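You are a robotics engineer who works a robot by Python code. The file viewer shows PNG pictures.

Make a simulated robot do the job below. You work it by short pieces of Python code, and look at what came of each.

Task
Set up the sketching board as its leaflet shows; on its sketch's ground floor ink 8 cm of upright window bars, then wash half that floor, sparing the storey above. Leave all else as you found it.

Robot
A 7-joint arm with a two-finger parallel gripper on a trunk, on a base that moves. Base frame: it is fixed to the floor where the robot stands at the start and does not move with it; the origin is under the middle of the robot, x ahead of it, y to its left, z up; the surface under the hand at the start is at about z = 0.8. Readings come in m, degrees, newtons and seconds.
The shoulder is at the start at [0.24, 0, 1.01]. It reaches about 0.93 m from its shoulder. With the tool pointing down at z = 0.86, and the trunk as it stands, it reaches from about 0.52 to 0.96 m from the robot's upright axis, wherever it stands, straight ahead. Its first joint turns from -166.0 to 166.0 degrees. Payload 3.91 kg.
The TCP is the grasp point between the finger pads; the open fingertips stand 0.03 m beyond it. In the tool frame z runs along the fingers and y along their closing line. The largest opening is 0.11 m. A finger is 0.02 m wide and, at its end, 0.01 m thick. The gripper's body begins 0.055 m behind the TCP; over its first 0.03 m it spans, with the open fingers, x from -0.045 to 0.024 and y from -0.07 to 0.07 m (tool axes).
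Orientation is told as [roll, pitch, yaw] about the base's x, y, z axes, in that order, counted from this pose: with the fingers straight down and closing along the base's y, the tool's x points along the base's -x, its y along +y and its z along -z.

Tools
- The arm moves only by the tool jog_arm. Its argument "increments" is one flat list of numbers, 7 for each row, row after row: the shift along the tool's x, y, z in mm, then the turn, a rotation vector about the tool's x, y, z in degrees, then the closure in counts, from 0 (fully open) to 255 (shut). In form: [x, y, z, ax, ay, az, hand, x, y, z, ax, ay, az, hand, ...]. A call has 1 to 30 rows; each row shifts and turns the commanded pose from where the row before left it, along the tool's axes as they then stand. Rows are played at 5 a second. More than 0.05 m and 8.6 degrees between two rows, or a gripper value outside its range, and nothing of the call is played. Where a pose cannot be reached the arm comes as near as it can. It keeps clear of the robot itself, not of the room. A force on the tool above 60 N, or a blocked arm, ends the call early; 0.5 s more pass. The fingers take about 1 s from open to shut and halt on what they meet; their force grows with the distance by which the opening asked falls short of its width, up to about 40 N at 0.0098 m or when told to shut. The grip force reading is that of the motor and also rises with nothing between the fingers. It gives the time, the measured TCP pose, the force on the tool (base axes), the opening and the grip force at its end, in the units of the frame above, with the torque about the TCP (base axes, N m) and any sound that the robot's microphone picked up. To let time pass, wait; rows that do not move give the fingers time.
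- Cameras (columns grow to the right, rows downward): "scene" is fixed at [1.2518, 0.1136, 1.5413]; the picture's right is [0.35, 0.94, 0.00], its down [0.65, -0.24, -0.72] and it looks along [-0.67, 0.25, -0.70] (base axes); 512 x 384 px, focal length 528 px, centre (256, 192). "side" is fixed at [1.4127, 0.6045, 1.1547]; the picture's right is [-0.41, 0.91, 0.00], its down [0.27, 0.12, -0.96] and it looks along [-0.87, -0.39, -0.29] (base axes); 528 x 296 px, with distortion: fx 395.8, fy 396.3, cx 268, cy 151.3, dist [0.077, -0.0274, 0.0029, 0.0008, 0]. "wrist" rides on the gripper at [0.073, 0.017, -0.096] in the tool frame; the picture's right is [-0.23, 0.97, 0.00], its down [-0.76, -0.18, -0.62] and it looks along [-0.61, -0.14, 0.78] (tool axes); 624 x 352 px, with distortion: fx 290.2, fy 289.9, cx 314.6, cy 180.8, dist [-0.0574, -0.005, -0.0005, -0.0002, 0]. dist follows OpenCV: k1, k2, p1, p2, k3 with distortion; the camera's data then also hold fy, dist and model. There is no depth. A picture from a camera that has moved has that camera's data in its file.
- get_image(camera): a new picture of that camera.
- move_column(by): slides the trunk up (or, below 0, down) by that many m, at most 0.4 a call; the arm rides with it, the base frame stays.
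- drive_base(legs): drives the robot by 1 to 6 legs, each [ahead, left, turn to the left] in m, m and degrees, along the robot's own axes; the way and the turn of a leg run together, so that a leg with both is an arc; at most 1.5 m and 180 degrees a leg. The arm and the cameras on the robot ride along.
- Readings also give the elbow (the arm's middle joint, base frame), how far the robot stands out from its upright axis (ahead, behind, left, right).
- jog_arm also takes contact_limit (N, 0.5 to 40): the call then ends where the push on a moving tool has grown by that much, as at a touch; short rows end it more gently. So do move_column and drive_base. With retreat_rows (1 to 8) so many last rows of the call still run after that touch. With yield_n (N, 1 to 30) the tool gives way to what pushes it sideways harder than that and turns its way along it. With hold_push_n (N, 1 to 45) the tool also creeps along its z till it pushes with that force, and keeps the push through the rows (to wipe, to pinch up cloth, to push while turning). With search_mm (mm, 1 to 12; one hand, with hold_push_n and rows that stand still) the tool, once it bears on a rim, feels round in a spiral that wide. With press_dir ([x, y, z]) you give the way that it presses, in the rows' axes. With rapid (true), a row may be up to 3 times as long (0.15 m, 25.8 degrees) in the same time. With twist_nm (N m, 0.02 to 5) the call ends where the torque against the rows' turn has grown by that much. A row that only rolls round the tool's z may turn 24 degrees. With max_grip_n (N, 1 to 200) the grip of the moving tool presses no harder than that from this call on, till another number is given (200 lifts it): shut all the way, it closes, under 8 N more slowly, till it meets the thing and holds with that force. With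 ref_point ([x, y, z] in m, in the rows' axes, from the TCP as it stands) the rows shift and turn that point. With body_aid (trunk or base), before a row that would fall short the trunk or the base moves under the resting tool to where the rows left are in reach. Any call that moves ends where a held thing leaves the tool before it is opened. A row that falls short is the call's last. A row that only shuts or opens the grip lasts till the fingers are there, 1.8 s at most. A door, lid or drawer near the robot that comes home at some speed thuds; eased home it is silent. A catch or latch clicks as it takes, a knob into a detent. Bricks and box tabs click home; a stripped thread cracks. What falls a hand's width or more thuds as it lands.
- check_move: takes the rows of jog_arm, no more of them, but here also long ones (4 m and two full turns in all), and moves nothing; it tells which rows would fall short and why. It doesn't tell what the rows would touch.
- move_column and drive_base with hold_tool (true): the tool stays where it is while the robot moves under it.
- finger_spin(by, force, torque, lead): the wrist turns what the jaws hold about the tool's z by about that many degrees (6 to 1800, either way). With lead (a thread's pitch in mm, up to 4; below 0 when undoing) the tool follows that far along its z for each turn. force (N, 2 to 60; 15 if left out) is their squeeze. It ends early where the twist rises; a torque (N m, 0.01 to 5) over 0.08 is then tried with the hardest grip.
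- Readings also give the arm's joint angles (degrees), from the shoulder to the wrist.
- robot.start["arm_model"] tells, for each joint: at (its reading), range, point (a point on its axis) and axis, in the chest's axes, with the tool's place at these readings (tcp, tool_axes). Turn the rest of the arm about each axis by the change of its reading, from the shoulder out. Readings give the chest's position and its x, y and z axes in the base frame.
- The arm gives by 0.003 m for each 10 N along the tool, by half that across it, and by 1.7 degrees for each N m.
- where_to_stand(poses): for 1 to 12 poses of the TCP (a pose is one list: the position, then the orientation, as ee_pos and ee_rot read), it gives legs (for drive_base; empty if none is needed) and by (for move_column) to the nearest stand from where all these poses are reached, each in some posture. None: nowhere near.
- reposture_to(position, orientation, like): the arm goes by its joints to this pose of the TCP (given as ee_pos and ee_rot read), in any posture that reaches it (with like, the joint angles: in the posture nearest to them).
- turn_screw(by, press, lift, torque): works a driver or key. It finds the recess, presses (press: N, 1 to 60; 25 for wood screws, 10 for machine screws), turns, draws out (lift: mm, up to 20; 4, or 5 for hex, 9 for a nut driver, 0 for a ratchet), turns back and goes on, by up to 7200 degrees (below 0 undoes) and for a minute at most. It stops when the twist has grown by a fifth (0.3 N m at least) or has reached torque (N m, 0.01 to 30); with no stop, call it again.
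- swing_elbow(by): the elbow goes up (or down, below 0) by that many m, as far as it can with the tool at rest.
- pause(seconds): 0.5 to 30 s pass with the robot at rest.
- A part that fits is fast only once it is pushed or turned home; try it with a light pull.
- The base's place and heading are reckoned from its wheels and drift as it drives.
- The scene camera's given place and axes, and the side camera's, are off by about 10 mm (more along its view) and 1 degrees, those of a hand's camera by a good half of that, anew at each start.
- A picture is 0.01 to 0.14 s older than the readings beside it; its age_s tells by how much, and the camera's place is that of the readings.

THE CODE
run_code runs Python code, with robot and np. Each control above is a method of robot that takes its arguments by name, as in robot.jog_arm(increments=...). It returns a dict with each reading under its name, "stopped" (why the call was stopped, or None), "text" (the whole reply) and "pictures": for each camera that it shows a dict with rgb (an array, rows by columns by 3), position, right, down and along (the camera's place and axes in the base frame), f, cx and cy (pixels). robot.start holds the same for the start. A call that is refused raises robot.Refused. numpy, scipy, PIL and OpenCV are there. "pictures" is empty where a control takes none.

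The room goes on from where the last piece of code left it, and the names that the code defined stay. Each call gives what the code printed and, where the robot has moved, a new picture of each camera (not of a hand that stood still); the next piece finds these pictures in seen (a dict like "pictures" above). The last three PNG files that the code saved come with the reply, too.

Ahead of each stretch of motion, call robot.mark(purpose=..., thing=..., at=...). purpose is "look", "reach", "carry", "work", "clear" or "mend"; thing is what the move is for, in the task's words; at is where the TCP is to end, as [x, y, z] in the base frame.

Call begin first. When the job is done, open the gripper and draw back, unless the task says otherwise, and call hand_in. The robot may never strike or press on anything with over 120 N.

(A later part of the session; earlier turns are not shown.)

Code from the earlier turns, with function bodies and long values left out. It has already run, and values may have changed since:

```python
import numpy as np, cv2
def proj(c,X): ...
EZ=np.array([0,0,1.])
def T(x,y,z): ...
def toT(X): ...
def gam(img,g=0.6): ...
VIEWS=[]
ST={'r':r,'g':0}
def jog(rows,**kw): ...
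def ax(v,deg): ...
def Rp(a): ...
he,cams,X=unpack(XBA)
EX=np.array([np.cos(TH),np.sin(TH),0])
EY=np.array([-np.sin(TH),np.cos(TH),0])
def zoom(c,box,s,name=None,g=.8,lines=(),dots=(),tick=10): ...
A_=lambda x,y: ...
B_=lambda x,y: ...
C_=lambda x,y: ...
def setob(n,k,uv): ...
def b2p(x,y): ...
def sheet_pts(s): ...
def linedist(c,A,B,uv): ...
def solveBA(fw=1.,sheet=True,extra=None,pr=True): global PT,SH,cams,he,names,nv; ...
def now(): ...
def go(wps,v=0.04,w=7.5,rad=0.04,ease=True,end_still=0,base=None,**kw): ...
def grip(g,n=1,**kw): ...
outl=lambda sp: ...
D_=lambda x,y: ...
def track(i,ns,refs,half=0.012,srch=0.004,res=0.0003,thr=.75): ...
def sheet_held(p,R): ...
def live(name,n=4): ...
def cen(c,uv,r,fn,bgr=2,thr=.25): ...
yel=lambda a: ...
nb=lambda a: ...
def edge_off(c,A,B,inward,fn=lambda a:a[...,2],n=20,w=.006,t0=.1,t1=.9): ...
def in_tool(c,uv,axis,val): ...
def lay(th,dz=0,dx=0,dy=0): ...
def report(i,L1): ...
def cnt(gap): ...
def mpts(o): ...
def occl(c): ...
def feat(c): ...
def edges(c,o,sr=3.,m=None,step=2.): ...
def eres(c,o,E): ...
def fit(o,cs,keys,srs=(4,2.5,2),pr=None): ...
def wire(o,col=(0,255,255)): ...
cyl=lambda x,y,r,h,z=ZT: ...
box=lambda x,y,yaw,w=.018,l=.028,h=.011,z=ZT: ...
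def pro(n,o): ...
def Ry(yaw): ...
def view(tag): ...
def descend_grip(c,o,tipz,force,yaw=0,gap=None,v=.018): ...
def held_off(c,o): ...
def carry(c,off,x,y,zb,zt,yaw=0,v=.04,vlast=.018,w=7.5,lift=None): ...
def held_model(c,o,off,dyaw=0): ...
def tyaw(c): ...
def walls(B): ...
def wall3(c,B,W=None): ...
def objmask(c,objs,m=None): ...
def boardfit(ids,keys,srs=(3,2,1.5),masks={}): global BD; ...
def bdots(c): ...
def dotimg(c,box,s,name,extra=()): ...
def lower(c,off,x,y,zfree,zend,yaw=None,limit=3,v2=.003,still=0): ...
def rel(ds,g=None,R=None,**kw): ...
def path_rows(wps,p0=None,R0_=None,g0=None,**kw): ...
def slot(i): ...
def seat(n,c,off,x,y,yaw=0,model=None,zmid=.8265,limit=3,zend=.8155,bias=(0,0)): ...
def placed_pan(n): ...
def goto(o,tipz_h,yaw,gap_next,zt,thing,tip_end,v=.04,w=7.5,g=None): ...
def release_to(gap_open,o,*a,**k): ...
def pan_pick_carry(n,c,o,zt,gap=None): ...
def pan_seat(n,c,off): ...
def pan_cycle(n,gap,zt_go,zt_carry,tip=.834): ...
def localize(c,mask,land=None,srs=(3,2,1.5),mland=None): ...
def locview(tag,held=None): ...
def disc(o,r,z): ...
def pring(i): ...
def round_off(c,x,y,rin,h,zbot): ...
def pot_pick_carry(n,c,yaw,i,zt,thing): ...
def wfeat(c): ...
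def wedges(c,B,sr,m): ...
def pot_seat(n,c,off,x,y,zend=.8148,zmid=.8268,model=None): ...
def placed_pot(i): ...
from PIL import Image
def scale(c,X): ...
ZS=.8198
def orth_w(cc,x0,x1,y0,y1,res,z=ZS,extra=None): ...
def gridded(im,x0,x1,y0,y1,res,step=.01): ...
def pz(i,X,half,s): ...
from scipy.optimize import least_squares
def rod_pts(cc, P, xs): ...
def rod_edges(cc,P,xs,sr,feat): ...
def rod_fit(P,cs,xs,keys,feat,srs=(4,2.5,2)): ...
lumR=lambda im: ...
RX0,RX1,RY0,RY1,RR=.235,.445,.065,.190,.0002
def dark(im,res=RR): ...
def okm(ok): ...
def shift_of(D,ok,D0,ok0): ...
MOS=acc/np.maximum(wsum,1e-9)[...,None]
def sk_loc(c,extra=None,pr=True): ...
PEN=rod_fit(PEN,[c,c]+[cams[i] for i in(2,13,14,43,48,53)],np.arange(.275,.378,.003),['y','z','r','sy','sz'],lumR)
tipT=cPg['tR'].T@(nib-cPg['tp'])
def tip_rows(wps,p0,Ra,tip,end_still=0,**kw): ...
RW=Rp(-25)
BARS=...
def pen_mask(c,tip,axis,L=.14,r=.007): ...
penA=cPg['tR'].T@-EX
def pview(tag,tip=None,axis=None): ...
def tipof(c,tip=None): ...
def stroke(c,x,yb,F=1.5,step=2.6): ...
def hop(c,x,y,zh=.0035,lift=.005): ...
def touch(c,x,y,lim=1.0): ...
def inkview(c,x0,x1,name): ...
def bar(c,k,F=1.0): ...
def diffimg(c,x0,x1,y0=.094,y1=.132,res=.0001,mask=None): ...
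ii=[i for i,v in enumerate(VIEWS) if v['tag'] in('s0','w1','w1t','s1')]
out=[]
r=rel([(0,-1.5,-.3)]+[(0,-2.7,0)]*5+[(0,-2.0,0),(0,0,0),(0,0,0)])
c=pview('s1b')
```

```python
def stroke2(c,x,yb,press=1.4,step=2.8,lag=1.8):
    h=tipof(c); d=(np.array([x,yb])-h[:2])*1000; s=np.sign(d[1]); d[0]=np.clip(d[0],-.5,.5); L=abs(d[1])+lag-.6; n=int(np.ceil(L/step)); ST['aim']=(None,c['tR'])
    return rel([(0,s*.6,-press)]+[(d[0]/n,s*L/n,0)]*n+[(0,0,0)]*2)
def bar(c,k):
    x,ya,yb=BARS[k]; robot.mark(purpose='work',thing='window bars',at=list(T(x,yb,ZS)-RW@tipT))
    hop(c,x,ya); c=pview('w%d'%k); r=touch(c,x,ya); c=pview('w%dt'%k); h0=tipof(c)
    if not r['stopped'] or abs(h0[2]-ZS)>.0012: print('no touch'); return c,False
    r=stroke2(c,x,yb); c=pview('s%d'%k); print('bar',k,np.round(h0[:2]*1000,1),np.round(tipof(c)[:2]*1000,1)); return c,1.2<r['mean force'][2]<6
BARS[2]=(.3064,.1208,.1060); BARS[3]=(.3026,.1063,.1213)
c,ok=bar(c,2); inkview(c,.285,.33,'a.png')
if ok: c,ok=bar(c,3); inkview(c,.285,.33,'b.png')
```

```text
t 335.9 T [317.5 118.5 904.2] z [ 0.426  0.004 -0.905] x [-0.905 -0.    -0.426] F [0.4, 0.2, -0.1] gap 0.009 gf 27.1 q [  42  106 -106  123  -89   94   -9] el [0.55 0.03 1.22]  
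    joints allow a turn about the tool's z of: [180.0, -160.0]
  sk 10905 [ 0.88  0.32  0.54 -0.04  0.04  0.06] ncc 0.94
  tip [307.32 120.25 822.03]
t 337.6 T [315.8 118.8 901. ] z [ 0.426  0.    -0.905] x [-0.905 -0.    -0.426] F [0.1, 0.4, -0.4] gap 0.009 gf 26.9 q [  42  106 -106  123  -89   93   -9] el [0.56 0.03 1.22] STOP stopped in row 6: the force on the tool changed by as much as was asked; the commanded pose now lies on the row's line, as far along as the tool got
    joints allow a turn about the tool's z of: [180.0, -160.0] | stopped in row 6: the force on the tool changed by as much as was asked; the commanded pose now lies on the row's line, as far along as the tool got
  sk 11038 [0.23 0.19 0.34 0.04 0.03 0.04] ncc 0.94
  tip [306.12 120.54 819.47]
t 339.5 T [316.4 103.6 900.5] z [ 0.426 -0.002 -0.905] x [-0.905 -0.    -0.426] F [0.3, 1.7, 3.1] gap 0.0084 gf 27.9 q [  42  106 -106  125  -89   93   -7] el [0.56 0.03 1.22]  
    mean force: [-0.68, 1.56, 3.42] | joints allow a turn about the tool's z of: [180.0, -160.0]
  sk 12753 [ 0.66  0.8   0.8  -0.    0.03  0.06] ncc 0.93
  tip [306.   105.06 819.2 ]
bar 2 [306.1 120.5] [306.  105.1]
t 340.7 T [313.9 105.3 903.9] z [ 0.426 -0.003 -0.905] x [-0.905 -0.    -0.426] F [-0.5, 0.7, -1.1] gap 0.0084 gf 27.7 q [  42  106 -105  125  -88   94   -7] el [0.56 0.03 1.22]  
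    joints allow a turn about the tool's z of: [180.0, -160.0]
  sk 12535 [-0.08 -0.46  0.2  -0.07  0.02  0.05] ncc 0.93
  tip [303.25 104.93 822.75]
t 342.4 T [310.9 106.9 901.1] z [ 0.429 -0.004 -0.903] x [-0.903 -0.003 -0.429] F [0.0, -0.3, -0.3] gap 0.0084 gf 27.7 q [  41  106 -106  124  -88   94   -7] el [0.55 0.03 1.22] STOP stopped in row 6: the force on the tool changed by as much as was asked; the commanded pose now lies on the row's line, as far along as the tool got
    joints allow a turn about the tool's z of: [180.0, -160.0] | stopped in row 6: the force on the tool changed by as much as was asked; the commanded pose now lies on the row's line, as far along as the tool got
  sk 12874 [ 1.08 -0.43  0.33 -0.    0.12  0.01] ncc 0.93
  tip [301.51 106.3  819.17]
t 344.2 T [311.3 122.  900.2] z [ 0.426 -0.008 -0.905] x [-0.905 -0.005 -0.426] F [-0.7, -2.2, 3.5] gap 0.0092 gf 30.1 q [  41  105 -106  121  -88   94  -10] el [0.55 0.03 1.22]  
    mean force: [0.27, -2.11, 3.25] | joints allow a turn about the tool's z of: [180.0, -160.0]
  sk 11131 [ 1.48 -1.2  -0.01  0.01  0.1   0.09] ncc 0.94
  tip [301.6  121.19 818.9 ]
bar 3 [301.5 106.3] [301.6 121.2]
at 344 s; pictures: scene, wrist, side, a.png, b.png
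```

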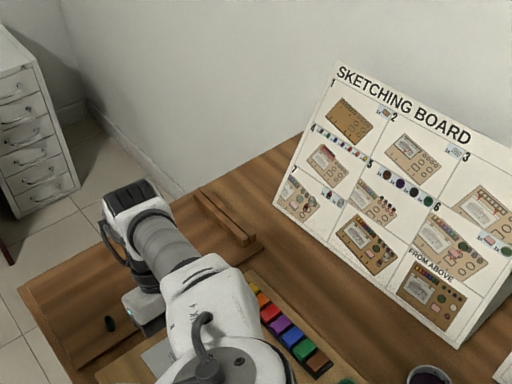

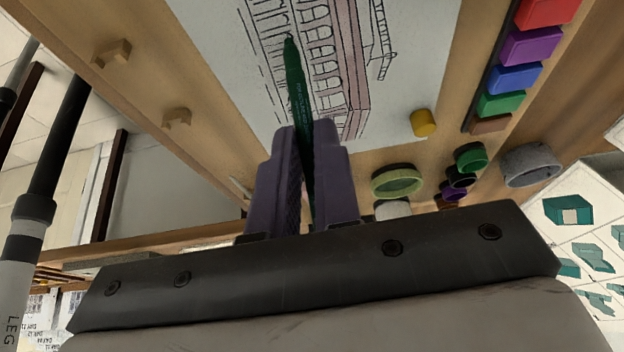

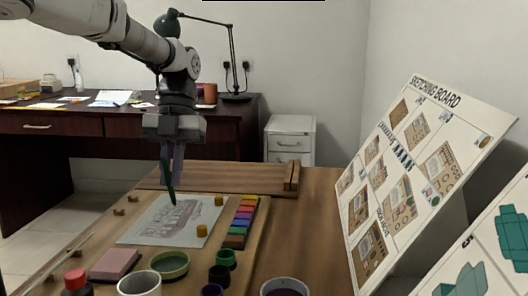

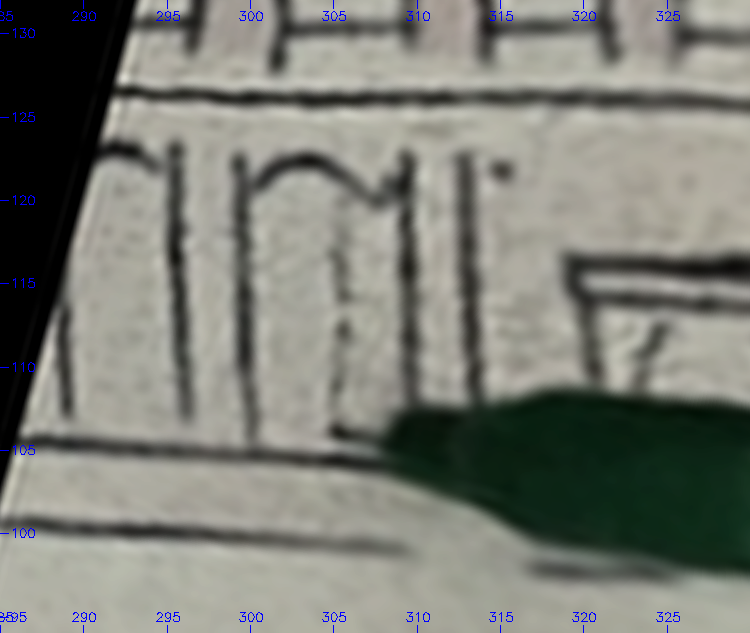

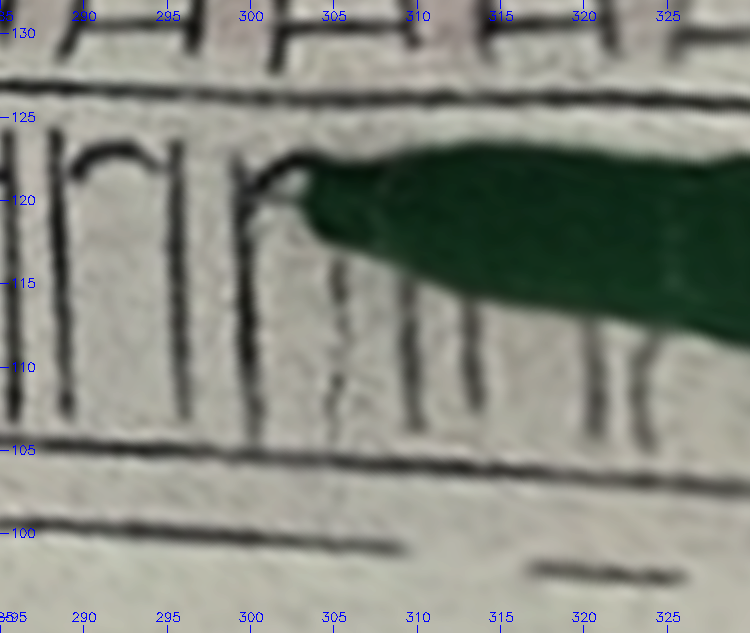

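```python
def greenness(rgb):
    f=rgb.astype(np.float32); return np.clip(((f[...,1]-f[...,0])/(f.sum(2)+30)-.02)/.07,0,1)
def pen_shift(c,ref=None):
    ref=cW0 if ref is None else ref
    a=cv2.resize(greenness(c['rgb'])[22:80,274:312],None,fx=8,fy=8,interpolation=cv2.INTER_CUBIC); b=cv2.resize(greenness(ref['rgb'])[32:62,280:305],None,fx=8,fy=8,interpolation=cv2.INTER_CUBIC)
    m=cv2.matchTemplate(a,b,cv2.TM_CCOEFF_NORMED); j,i=np.unravel_index(m.argmax(),m.shape); return np.array([i/8-6,j/8-10]),m.max()
cW0=[cams[i] for i,v in enumerate(VIEWS) if v['tag']=='w0'][0]
for i,v in enumerate(VIEWS):
    if i>=102: print(v['tag'],pen_shift(cams[i]))
gp=np.array([-.0005,0,.0249]); tip0=tipT.copy()
for a in (0,1,2,3):
    t=gp+ax(np.array([0,1.,0]),a)@(tip0-gp); print(a,np.round(t*1000,1),proj(c,c['tp']+c['tR']@t)[0],np.round(toT(c['tp']+c['tR']@t)*1000,1))
zoom(c,(255,10,315,55),20,'b.png',g=.9,tick=5)
```

```text
peng (array([0.375, 1.25 ]), np.float32(0.9654484))
w0 (array([0., 0.]), np.float32(0.9999862))
w0t (array([-0.125, -0.25 ]), np.float32(0.99731714))
s0 (array([ 0.5  , -0.625]), np.float32(0.9891842))
w1 (array([ 0.375, -0.75 ]), np.float32(0.9863951))
w1t (array([ 0.25, -0.75]), np.float32(0.9910868))
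s1 (array([-0.875, -0.375]), np.float32(0.98485315))
s1b (array([ 0.25 , -1.125]), np.float32(0.9850341))
w2 (array([-0.125, -1.125]), np.float32(0.99217856))
w2t (array([-0.125, -1.25 ]), np.float32(0.98915))
s2 (array([ 1.  , -1.75]), np.float32(0.98999363))
w3 (array([ 0.875, -1.625]), np.float32(0.9872206))
w3t (array([ 0.75 , -1.625]), np.float32(0.98788685))
s3 (array([-1.5  , -1.875]), np.float32(0.98448646))
0 [44.7  0.2 69.8] [288.7  33.3] [301.6 121.2 818.9]
1 [45.4  0.2 69. ] [288.22540171  32.14707305] [300.6 121.2 819.3]
2 [46.2  0.2 68.2] [287.75013083  31.01110944] [299.5 121.2 819.7]
3 [47.   0.2 67.4] [287.27429374  29.89273312] [298.5 121.2 820.1]
at 344 s; pictures: b.png
```

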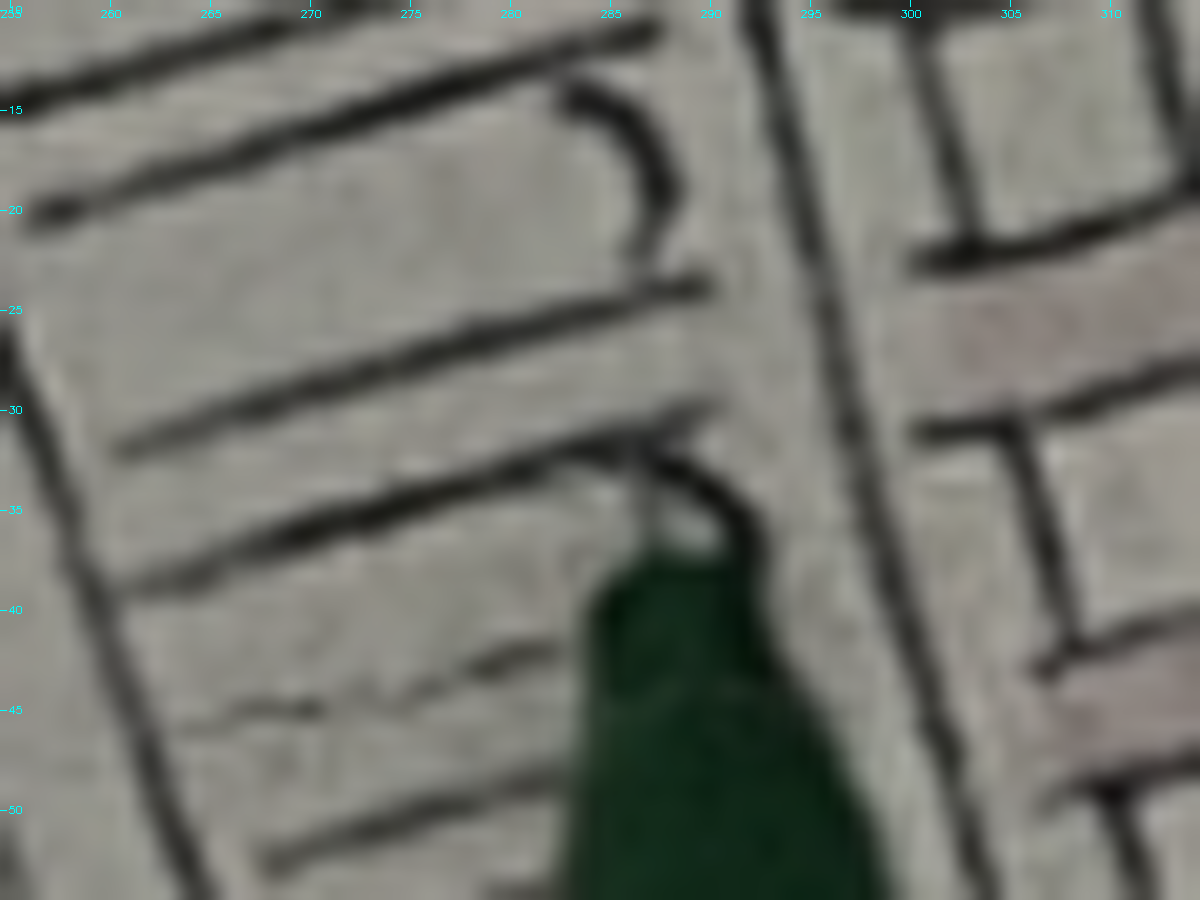

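```python
def nibfix(c):
    global tipT,penA
    sh,q=pen_shift(c); uv=np.array([288.5,33.5])+sh
    mk=lambda p:gp+ax(np.array([0,1.,0]),p[0])@(tip0-gp)+np.array([0,p[1]*.001,0])
    s=least_squares(lambda p:proj(c,c['tp']+c['tR']@mk(p))[0]-uv,[0.,0.]); tipT=mk(s.x); penA=(tipT-gp)/np.linalg.norm(tipT-gp); return s.x
def pview(tag):
    c=view(tag); c=sk_loc(c,pen_mask(c,tipT,penA),pr=False); cams[len(VIEWS)-1]=c; a=nibfix(c); print('  nib',np.round(tipof(c)*1000,2),'turn',np.round(a,2)); return c
def touch(c,x,y,lim=1.0,gain=.65):
    h=tipof(c); e=(np.array([x,y])-h[:2])*1000*gain; dz=max((h[2]-ZS)*1000-1.3,.6); ST['aim']=(None,c['tR'])
    return rel([(e[0]*f,e[1]*f,-dz*f) for f in(.55,.45)]+[(0,0,-.6)]*7,contact_limit=lim)
print(nibfix(c),tipof(c))
c,ok=bar(c,4); inkview(c,.275,.32,'a.png')
if ok: c,ok=bar(c,5); inkview(c,.27,.315,'b.png')
```

```text
[ 1.66608424 -0.51294911] [0.29987379 0.12067996 0.81956993]
t 345.3 T [305.3 124.  904.4] z [ 0.426  0.006 -0.905] x [-0.905  0.003 -0.426] F [-0.4, -0.1, 0.4] gap 0.0092 gf 29.9 q [  40  106 -106  121  -88   94   -8] el [0.55 0.04 1.22]  
    joints allow a turn about the tool's z of: [180.0, -160.0]
  nib [293.62 123.62 822.37] turn [ 1.71 -0.36]
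t 347.3 T [303.1 123.1 900.7] z [ 0.426  0.007 -0.905] x [-0.905  0.003 -0.426] F [-0.1, -0.3, 0.3] gap 0.0092 gf 29.6 q [  40  105 -106  121  -89   94   -8] el [0.54 0.04 1.22] STOP stopped in row 7: the force on the tool changed by as much as was asked; the commanded pose now lies on the row's line, as far along as the tool got
    joints allow a turn about the tool's z of: [180.0, -160.0] | stopped in row 7: the force on the tool changed by as much as was asked; the commanded pose now lies on the row's line, as far along as the tool got
  nib [292.08 122.15 819.64] turn [ 1.81 -0.33]
t 349.2 T [303.3 106.  900.9] z [ 0.424  0.009 -0.906] x [-0.906  0.006 -0.424] F [-0.9, 1.7, 3.4] gap 0.0089 gf 28.3 q [  40  106 -106  125  -89   93   -5] el [0.55 0.04 1.22]  
    mean force: [-0.44, 1.48, 3.08] | joints allow a turn about the tool's z of: [180.0, -160.0]
  nib [291.73 107.46 819.44] turn [2.2  0.34]
bar 4 [292.1 122.2] [291.7 107.5]
t 350.3 T [295.2 106.3 903. ] z [ 0.426 -0.008 -0.905] x [-0.905 -0.002 -0.426] F [0.5, -0.4, -0.8] gap 0.0089 gf 28.6 q [  38  105 -106  123  -87   94   -5] el [0.54 0.04 1.22]  
    joints allow a turn about the tool's z of: [180.0, -160.0]
  nib [282.65 105.69 821.65] turn [2.13 0.25]
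t 352.3 T [294.  107.5 901.5] z [ 0.427 -0.006 -0.904] x [-0.904 -0.002 -0.427] F [-0.5, -0.2, 1.4] gap 0.0094 gf 30.0 q [  38  105 -106  123  -88   94   -6] el [0.54 0.04 1.21] STOP stopped in row 8: the force on the tool changed by as much as was asked; the commanded pose now lies on the row's line, as far along as the tool got
    joints allow a turn about the tool's z of: [180.0, -160.0] | stopped in row 8: the force on the tool changed by as much as was asked; the commanded pose now lies on the row's line, as far along as the tool got
  nib [282.76 108.02 819.49] turn [2.41 0.11]
t 354.2 T [295.2 121.5 900.9] z [ 0.426 -0.006 -0.905] x [-0.905 -0.005 -0.426] F [0.0, -1.1, 2.9] gap 0.0094 gf 29.9 q [  38  105 -106  120  -88   94   -8] el [0.54 0.04 1.21]  
    mean force: [0.21, -1.55, 3.39] | joints allow a turn about the tool's z of: [180.0, -160.0]
  nib [282.22 119.27 819.48] turn [ 2.77 -0.49]
bar 5 [282.8 108. ] [282.2 119.3]
at 354 s; pictures: scene, wrist, side, a.png, b.png
```

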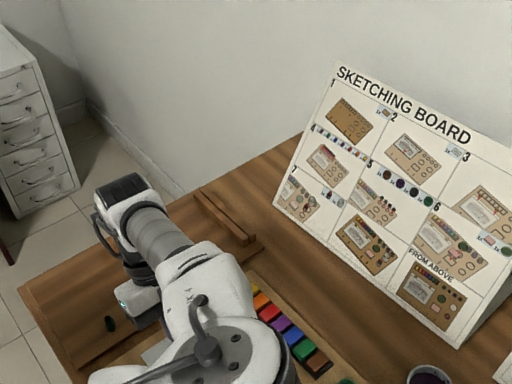

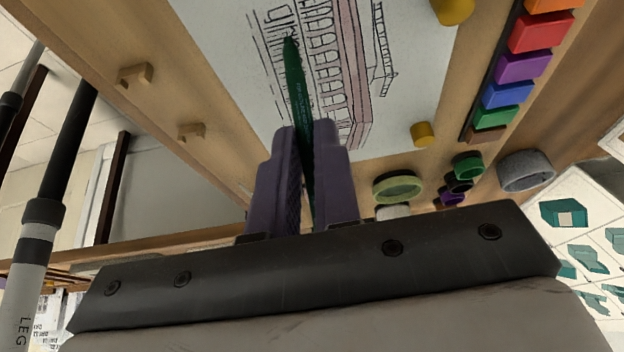

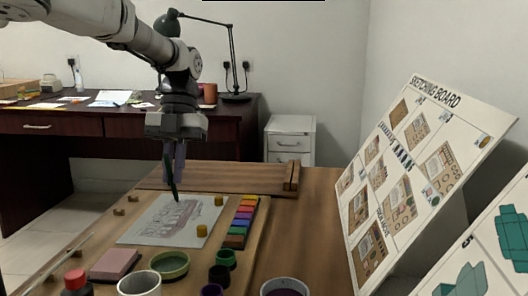

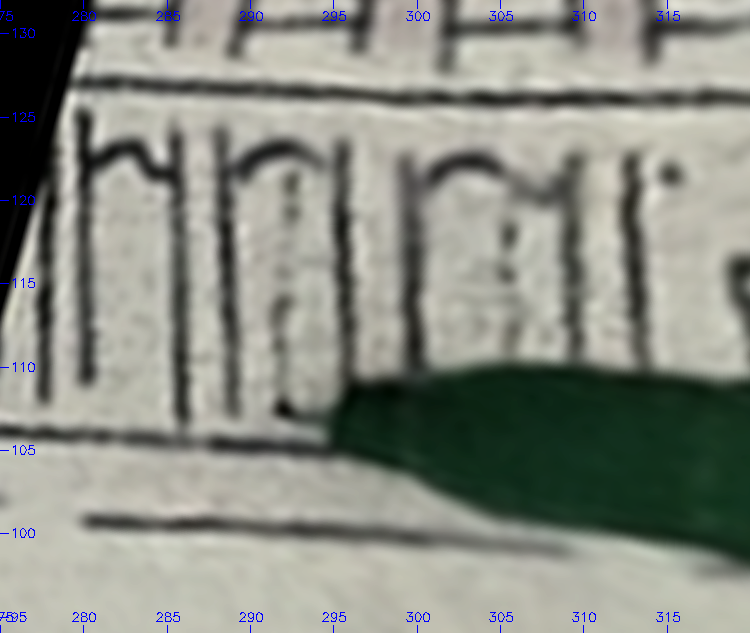

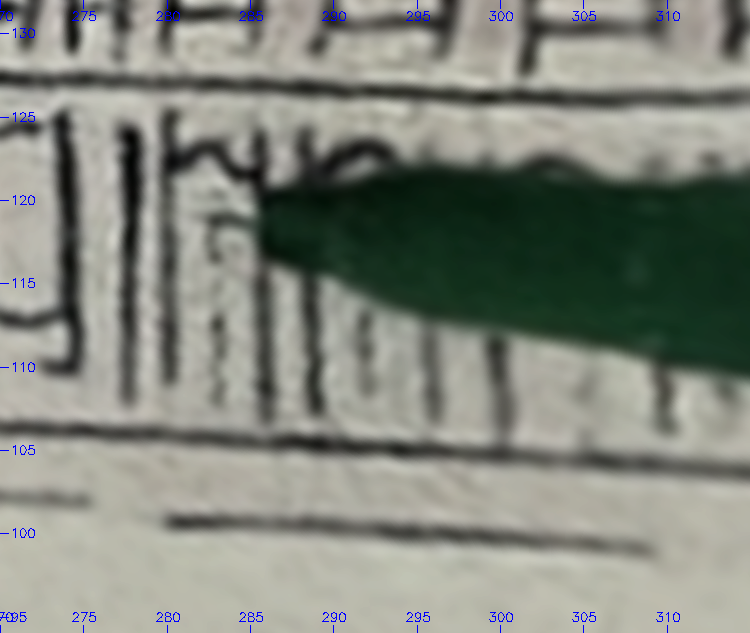

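```python
ST['aim']=(None,c['tR']); r=rel([(0,1.6,0),(0,1.4,0)]); c=pview('s5b')
BARS.append((.2713,.1232,.1125))
c,ok=bar(c,6); inkview(c,.262,.315,'a.png')
# fuse all views since each bar was drawn, to see whether the lines are whole
def fuse(idx,x0,x1,y0=.096,y1=.130,res=.0001,tip=None,axis=None):
    acc=0;ws=0
    for i in idx:
        cc=cams[i]; im,ok,w=orth_w(cc,x0,x1,y0,y1,res,extra=pen_mask(cc,tipT if tip is None else tip,penA if axis is None else axis,r=.0058))
        g=im.mean(2); good=(ok>0)&(g>90)
        if good.sum()<500: continue
        ww=ok*w**2; acc=acc+im/np.percentile(g[good],75)*210*ww[...,None]; ws=ws+ww
    return acc/np.maximum(ws,1e-9)[...,None]
ix={v['tag']:i for i,v in enumerate(VIEWS)}
F=fuse(range(ix['s3'],len(VIEWS)),.262,.32,res=.00005); Image.fromarray(gridded(F,.262,.32,.096,.130,.00005,.005)).save('b.png')
```

```text
t 355.0 T [295.9 124.8 899.7] z [ 0.427 -0.006 -0.904] x [-0.904 -0.005 -0.427] F [-0.5, -3.2, 2.3] gap 0.0094 gf 29.7 q [  38  105 -106  120  -88   94   -8] el [0.53 0.04 1.21]  
    joints allow a turn about the tool's z of: [180.0, -160.0]
  nib [281.89 122.49 819.42] turn [ 2.8  -0.56]
t 356.2 T [285.1 126.1 903.8] z [ 0.419 -0.002 -0.908] x [-0.908  0.008 -0.419] F [-0.6, -0.5, -0.1] gap 0.0094 gf 29.8 q [  37  105 -106  120  -87   94   -7] el [0.53 0.05 1.22]  
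    joints allow a turn about the tool's z of: [180.0, -160.0]
  nib [272.42 123.91 822.76] turn [ 2.87 -0.47]
t 358.1 T [284.1 125.5 900.3] z [ 0.419 -0.002 -0.908] x [-0.908  0.008 -0.419] F [-0.2, -0.9, 0.2] gap 0.0094 gf 29.2 q [  36  105 -106  119  -87   94   -7] el [0.53 0.05 1.21] STOP stopped in row 7: the force on the tool changed by as much as was asked; the commanded pose now lies on the row's line, as far along as the tool got
    joints allow a turn about the tool's z of: [180.0, -160.0] | stopped in row 7: the force on the tool changed by as much as was asked; the commanded pose now lies on the row's line, as far along as the tool got
  nib [271.48 124.29 819.38] turn [ 2.82 -0.34]
t 359.8 T [284.4 111.3 899. ] z [ 0.42   0.007 -0.908] x [-0.908  0.014 -0.419] F [-0.5, 3.4, 6.3] gap 0.0094 gf 30.4 q [  37  105 -106  122  -88   94   -4] el [0.53 0.04 1.21]  
    mean force: [-0.96, 3.15, 5.68] | joints allow a turn about the tool's z of: [180.0, -160.0]
  nib [270.1  114.1  819.17] turn [3.12 0.3 ]
bar 6 [271.5 124.3] [270.1 114.1]
at 360 s; pictures: scene, wrist, side, a.png, b.png
```

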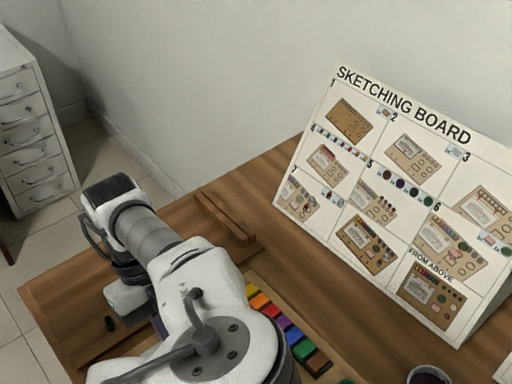

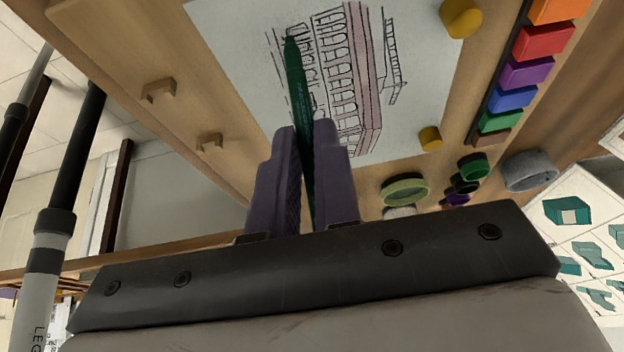

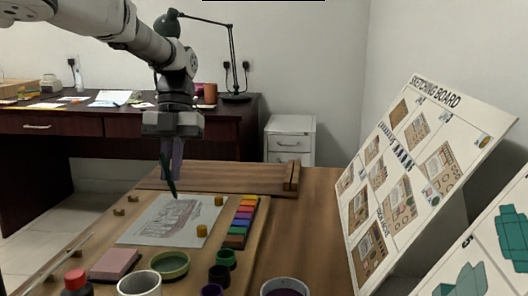

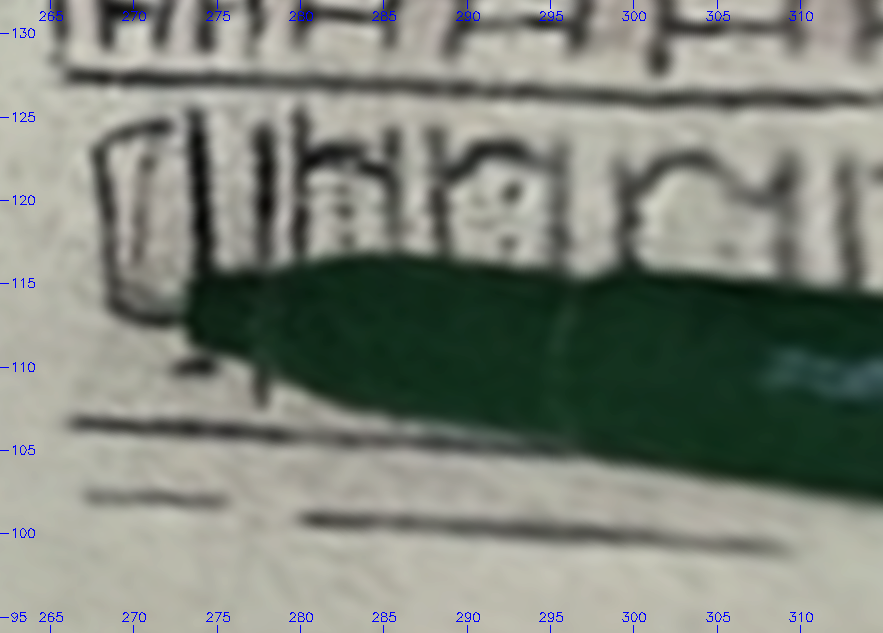

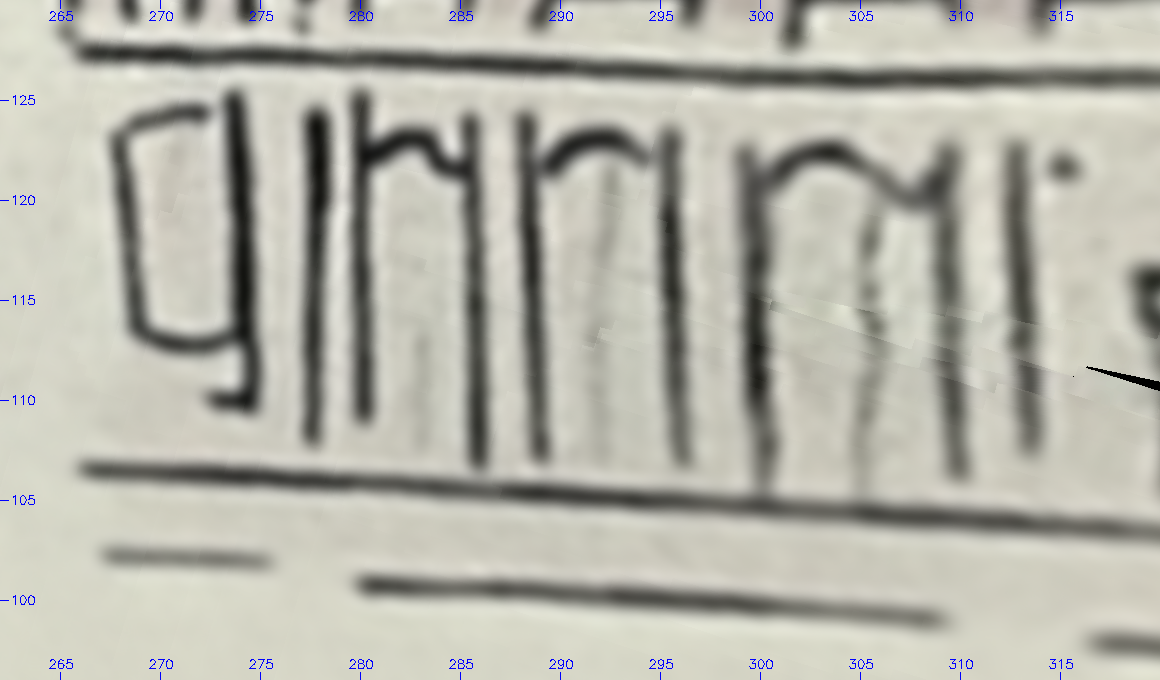

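```python
nibfix(c); turn=2.9
pa=ax(np.array([0,1.,0]),turn)@(tip0-gp); pa/=np.linalg.norm(pa); pitch=90-np.degrees(np.arctan2(pa[0],pa[2])); print(pitch)
RB=Rp(pitch); home=T(.2452,PEN['y'],PEN['z'])
robot.mark(purpose='carry',thing='pen',at=list(home-RB@tipT))
h=c['tp']+c['tR']@tipT
W=[(h+.012*EZ,c['tR'],255,.007),(T(.250,.040,PEN['z']+.032),RB,255,.03),(home+.016*EZ,RB,255,.008)]
rows,P=tip_rows(W,c['tp'],c['tR'],tipT,rad=.008,w=7.); print(len(rows),np.abs(rows[:,:3]).max())
r=jog(rows); c=pview('penh'); print(np.round(np.array([EX,EY,EZ])@c['tR']@penA,4))
Image.fromarray(gam(c['rgb'],.8)).resize((1560,880),Image.LANCZOS).save('a.png')
inkview(c,.262,.335,'b.png'); zoom(c,(265,20,345,140),8,'c.png',g=.7)
```

```text
41.96042170093483
15 7.549118829838819
t 363.1 T [325.   26.2 863.9] z [-0.669 -0.005 -0.743] x [-0.743  0.004  0.669] F [0.1, -0.6, 0.3] gap 0.0093 gf 29.7 q [  94   76 -106  137  -80   60  -50] el [ 0.71 -0.24  1.03]  
    joints allow a turn about the tool's z of: [290.0, -120.0]
  nib [245.99  26.34 844.62] turn [ 1.96 -0.15]
[-0.9999 -0.0009 -0.0113]
at 363 s; pictures: scene, wrist, side, a.png, b.png, c.png
```

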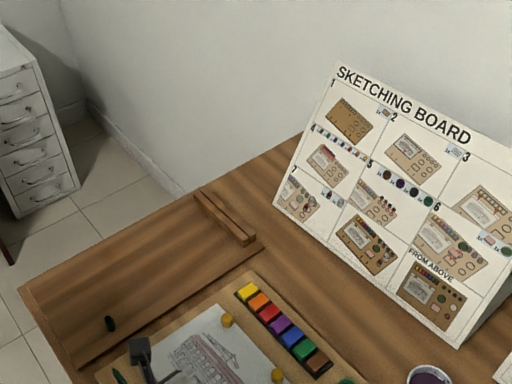

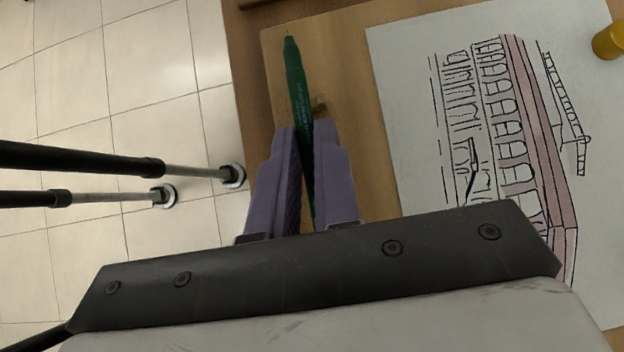

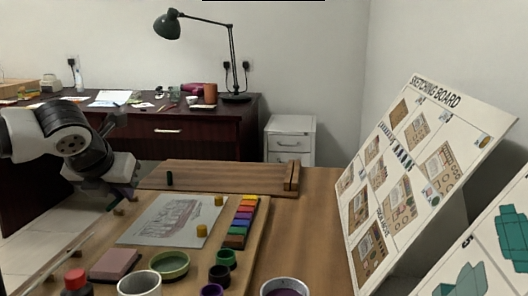

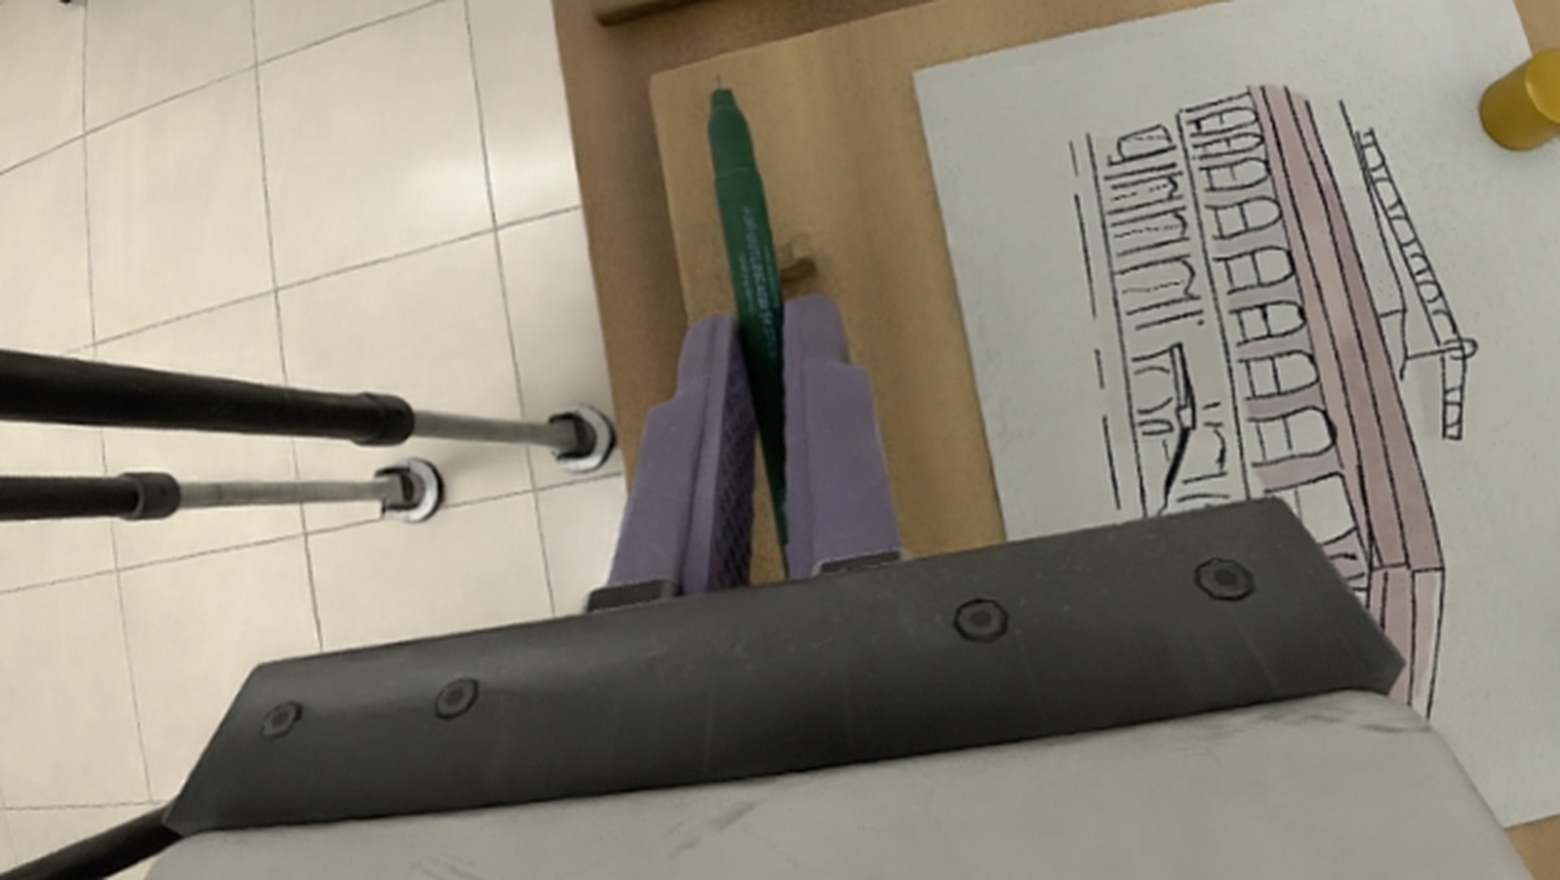

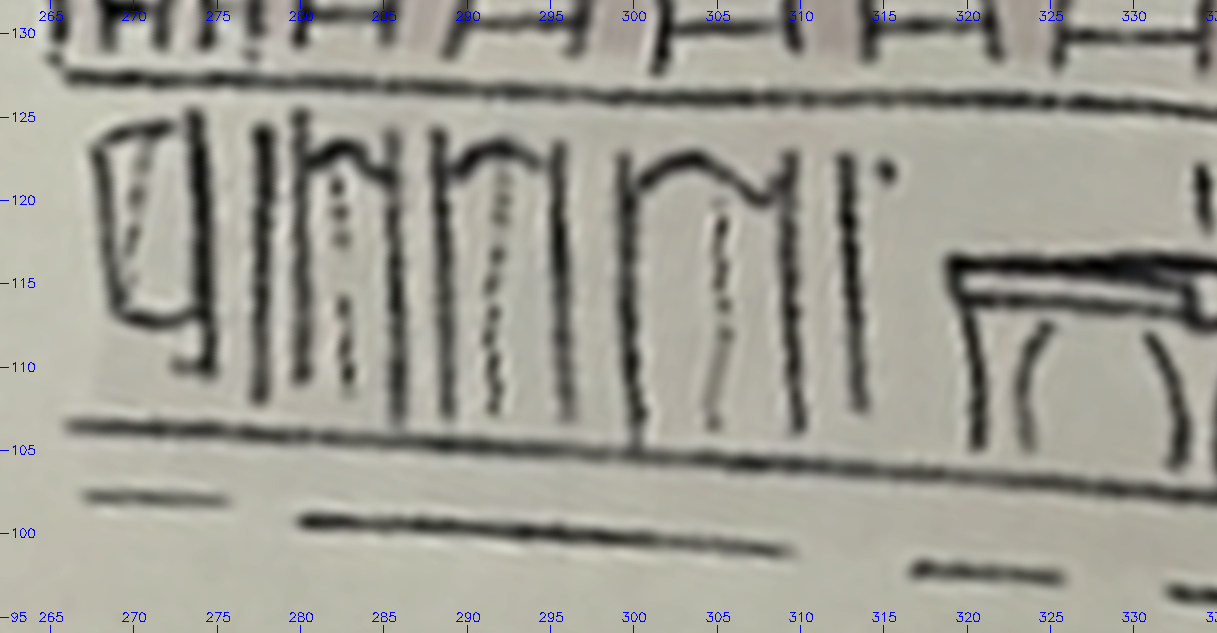

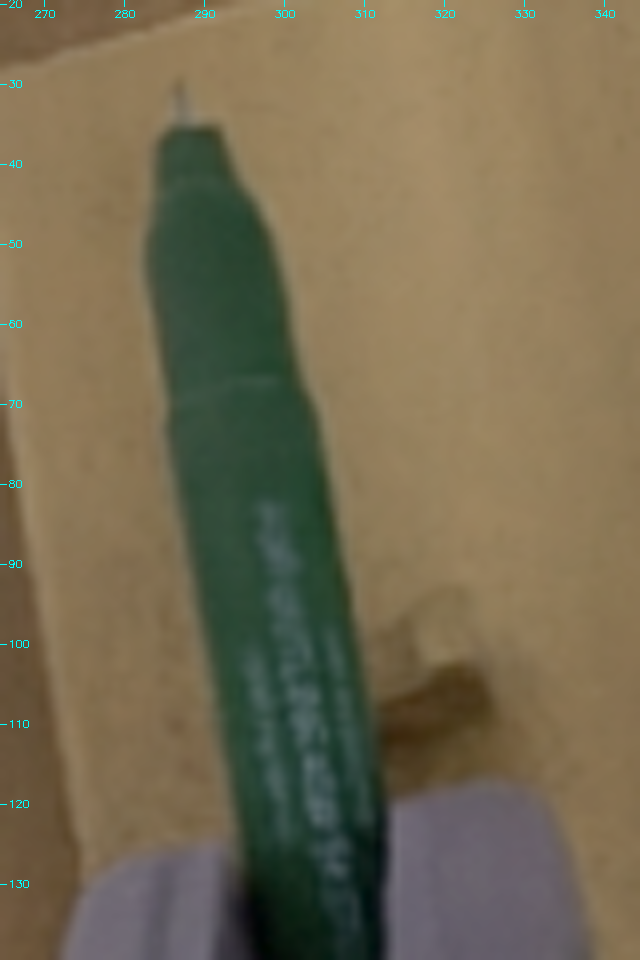

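```python
mk=lambda p:gp+ax(np.array([0,1.,0]),p[0])@(tip0-gp)+np.array([0,p[1]*.001,0])
s=least_squares(lambda p:proj(c,c['tp']+c['tR']@mk(p))[0]-[286.8,29.9],[0.,0.]); tipT=mk(s.x); penA=(tipT-gp)/np.linalg.norm(tipT-gp); print(s.x,np.round(tipof(c)*1000,1))
G=c['tp']+c['tR']@gp; tg=T(.309,PEN['y'],PEN['z']); print(np.round(toT(G)*1000,1))
e=(toT(tg)-toT(G))*1000; ST['aim']=(None,c['tR'])
dz=-e[2]-6.5
r=rel([(e[0]*.5,e[1]*.45,-dz*.5),(e[0]*.3,e[1]*.35,-dz*.35),(0,0,-dz*.15)])
c=view('penm'); c=sk_loc(c,pen_mask(c,tipT,penA)); cams[len(VIEWS)-1]=c
G=c['tp']+c['tR']@gp; e=(toT(tg)-toT(G))*1000; print(np.round(e,2),np.round(tipof(c)*1000,1)); ST['aim']=(None,c['tR'])
r=rel([(0,e[1]*.65,-1.2),(0,0,-1.5),(0,0,-1.3)]+[(0,0,-.9)]*int(np.ceil((-e[2]-4+1.5)/.9)),contact_limit=1.5)
c=view('pens'); c=sk_loc(c,pen_mask(c,tipT,penA)); cams[len(VIEWS)-1]=c
G=c['tp']+c['tR']@gp; print(np.round((toT(G)-toT(tg))*1000,2),np.round(tipof(c)*1000,1))
zoom(c,(265,20,345,140),8,'a.png',g=.7); zoom(live('side'),(80,150,180,230),10,'b.png',g=.7)
```

```text
[ 3.09452502 -0.2399365 ] [246.   26.3 845.9]
[309.7  26.4 845.3]
t 363.9 T [323.4  27.2 857.3] z [-0.669 -0.005 -0.743] x [-0.743  0.004  0.669] F [-0.5, -0.1, 0.3] gap 0.0093 gf 29.6 q [  94   75 -107  137  -81   60  -51] el [ 0.71 -0.24  1.02]  
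    joints allow a turn about the tool's z of: [290.0, -120.0]
  sk 14593 [ 1.81  0.29  0.12 -0.09  0.15  0.11] ncc 0.97
[-0.24  0.68 -7.22] [245.5  26.9 838.9]
t 365.8 T [324.2  27.5 851.4] z [-0.669 -0.005 -0.743] x [-0.743  0.004  0.669] F [-0.4, -0.5, 0.8] gap 0.0093 gf 29.8 q [  94   75 -108  136  -82   60  -51] el [ 0.71 -0.24  1.02] STOP stopped in row 7: the force on the tool changed by as much as was asked; the commanded pose now lies on the row's line, as far along as the tool got
    joints allow a turn about the tool's z of: [300.0, -120.0] | stopped in row 7: the force on the tool changed by as much as was asked; the commanded pose now lies on the row's line, as far along as the tool got
  sk 14884 [ 1.29 -0.13 -0.36 -0.1   0.18  0.09] ncc 0.97
[ 0.56 -0.36  0.04] [245.8  27.2 831.7]
at 366 s; pictures: scene, wrist, side, a.png, b.png
```

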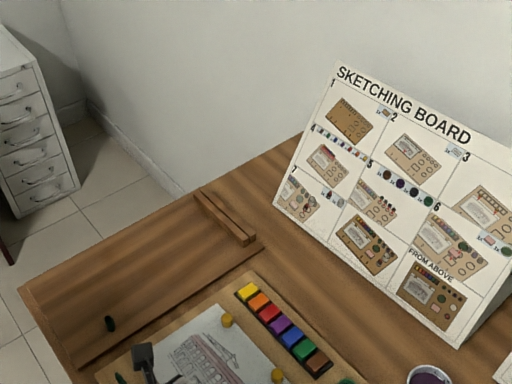

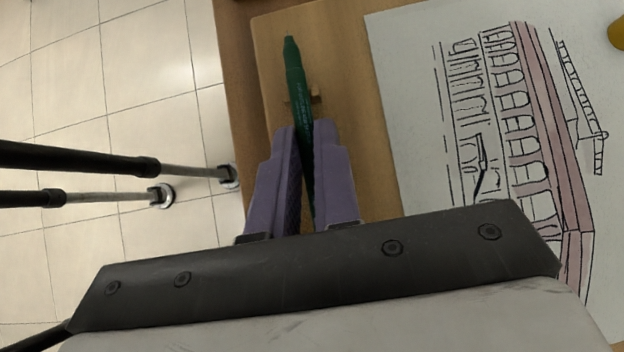

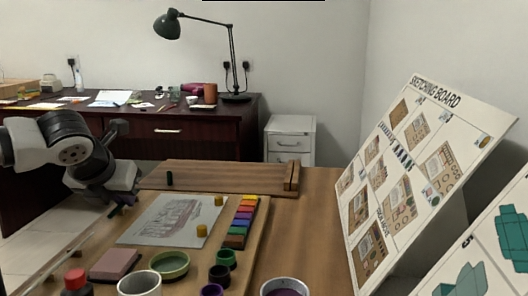

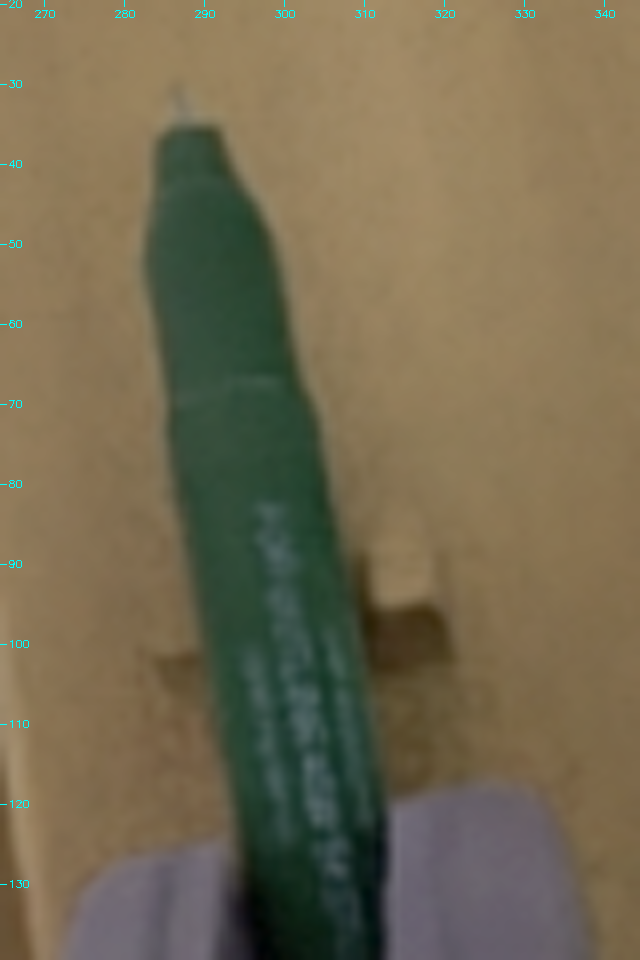

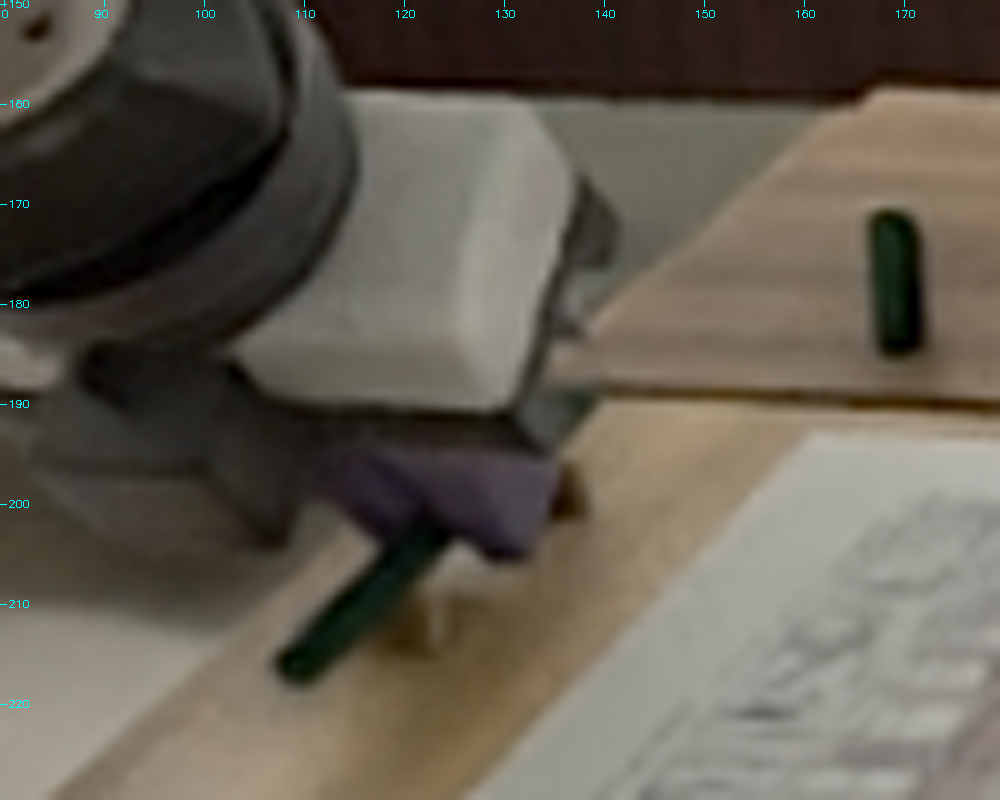

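```python
ix={v['tag']:i for i,v in enumerate(VIEWS)}
nsat=lambda im:(im[...,0]-im[...,2])*1.5
use=['bottleh','bottlem','bottles','dishh','dishs','cuph','w0','s0','spongeh','sponges','stand']
BR=dict(x0=.53,y=.0275,z=.831,r=.004,sy=0.,sz=0.)
BR=rod_fit(BR,[cams[ix[t]] for t in use],np.arange(.50,.58,.002),['y','z','r','sy','sz'],nsat)
for a,b in((.44,.47),(.47,.50),(.50,.53),(.53,.56),(.56,.585),(.585,.60)):
    q=rod_fit(BR,[cams[ix[t]] for t in use],np.arange(a,b,.002),['r'],nsat)
cc=cams[ix['bottles']]; zoom(cc,(140,130,210,210),12,'a.png',g=.7,tick=5)
cc=cams[ix['bottleh']]; zoom(cc,(150,100,220,180),12,'b.png',g=.7,tick=5)
cc=cams[ix['spongeh']]; Image.fromarray(gam(cc['rgb'],.8)).resize((1560,880),Image.LANCZOS).save('c.png')
```

```text
{'x0': 530.0, 'y': 28.09, 'z': 829.7, 'r': 3.59, 'sy': -0.38, 'sz': 21.15} med 0.51 [29, 67, 69, 80, 52, 73, 48, 19, 38, 35, 80]
{'x0': 530.0, 'y': 28.09, 'z': 829.7, 'r': 2.57, 'sy': -0.38, 'sz': 21.15} med 0.5 [0, 0, 0, 30, 10, 0, 29, 30, 30, 19, 30]
{'x0': 530.0, 'y': 28.09, 'z': 829.7, 'r': 3.11, 'sy': -0.38, 'sz': 21.15} med 0.5 [0, 0, 0, 32, 29, 1, 30, 30, 28, 27, 30]
{'x0': 530.0, 'y': 28.09, 'z': 829.7, 'r': 3.56, 'sy': -0.38, 'sz': 21.15} med 0.4 [4, 19, 21, 32, 30, 27, 27, 19, 32, 28, 32]
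{'x0': 530.0, 'y': 28.09, 'z': 829.7, 'r': 3.79, 'sy': -0.38, 'sz': 21.15} med 0.4 [12, 32, 29, 32, 20, 29, 21, 0, 8, 10, 32]
{'x0': 530.0, 'y': 28.09, 'z': 829.7, 'r': 3.16, 'sy': -0.38, 'sz': 21.15} med 0.41 [18, 26, 26, 26, 3, 26, 0, 0, 0, 0, 26]
{'x0': 530.0, 'y': 28.09, 'z': 829.7, 'r': 2.5, 'sy': -0.38, 'sz': 21.15} med 0.4 [14, 16, 16, 6, 0, 16, 0, 0, 0, 0, 16]
at 366 s; pictures: a.png, b.png, c.png
```

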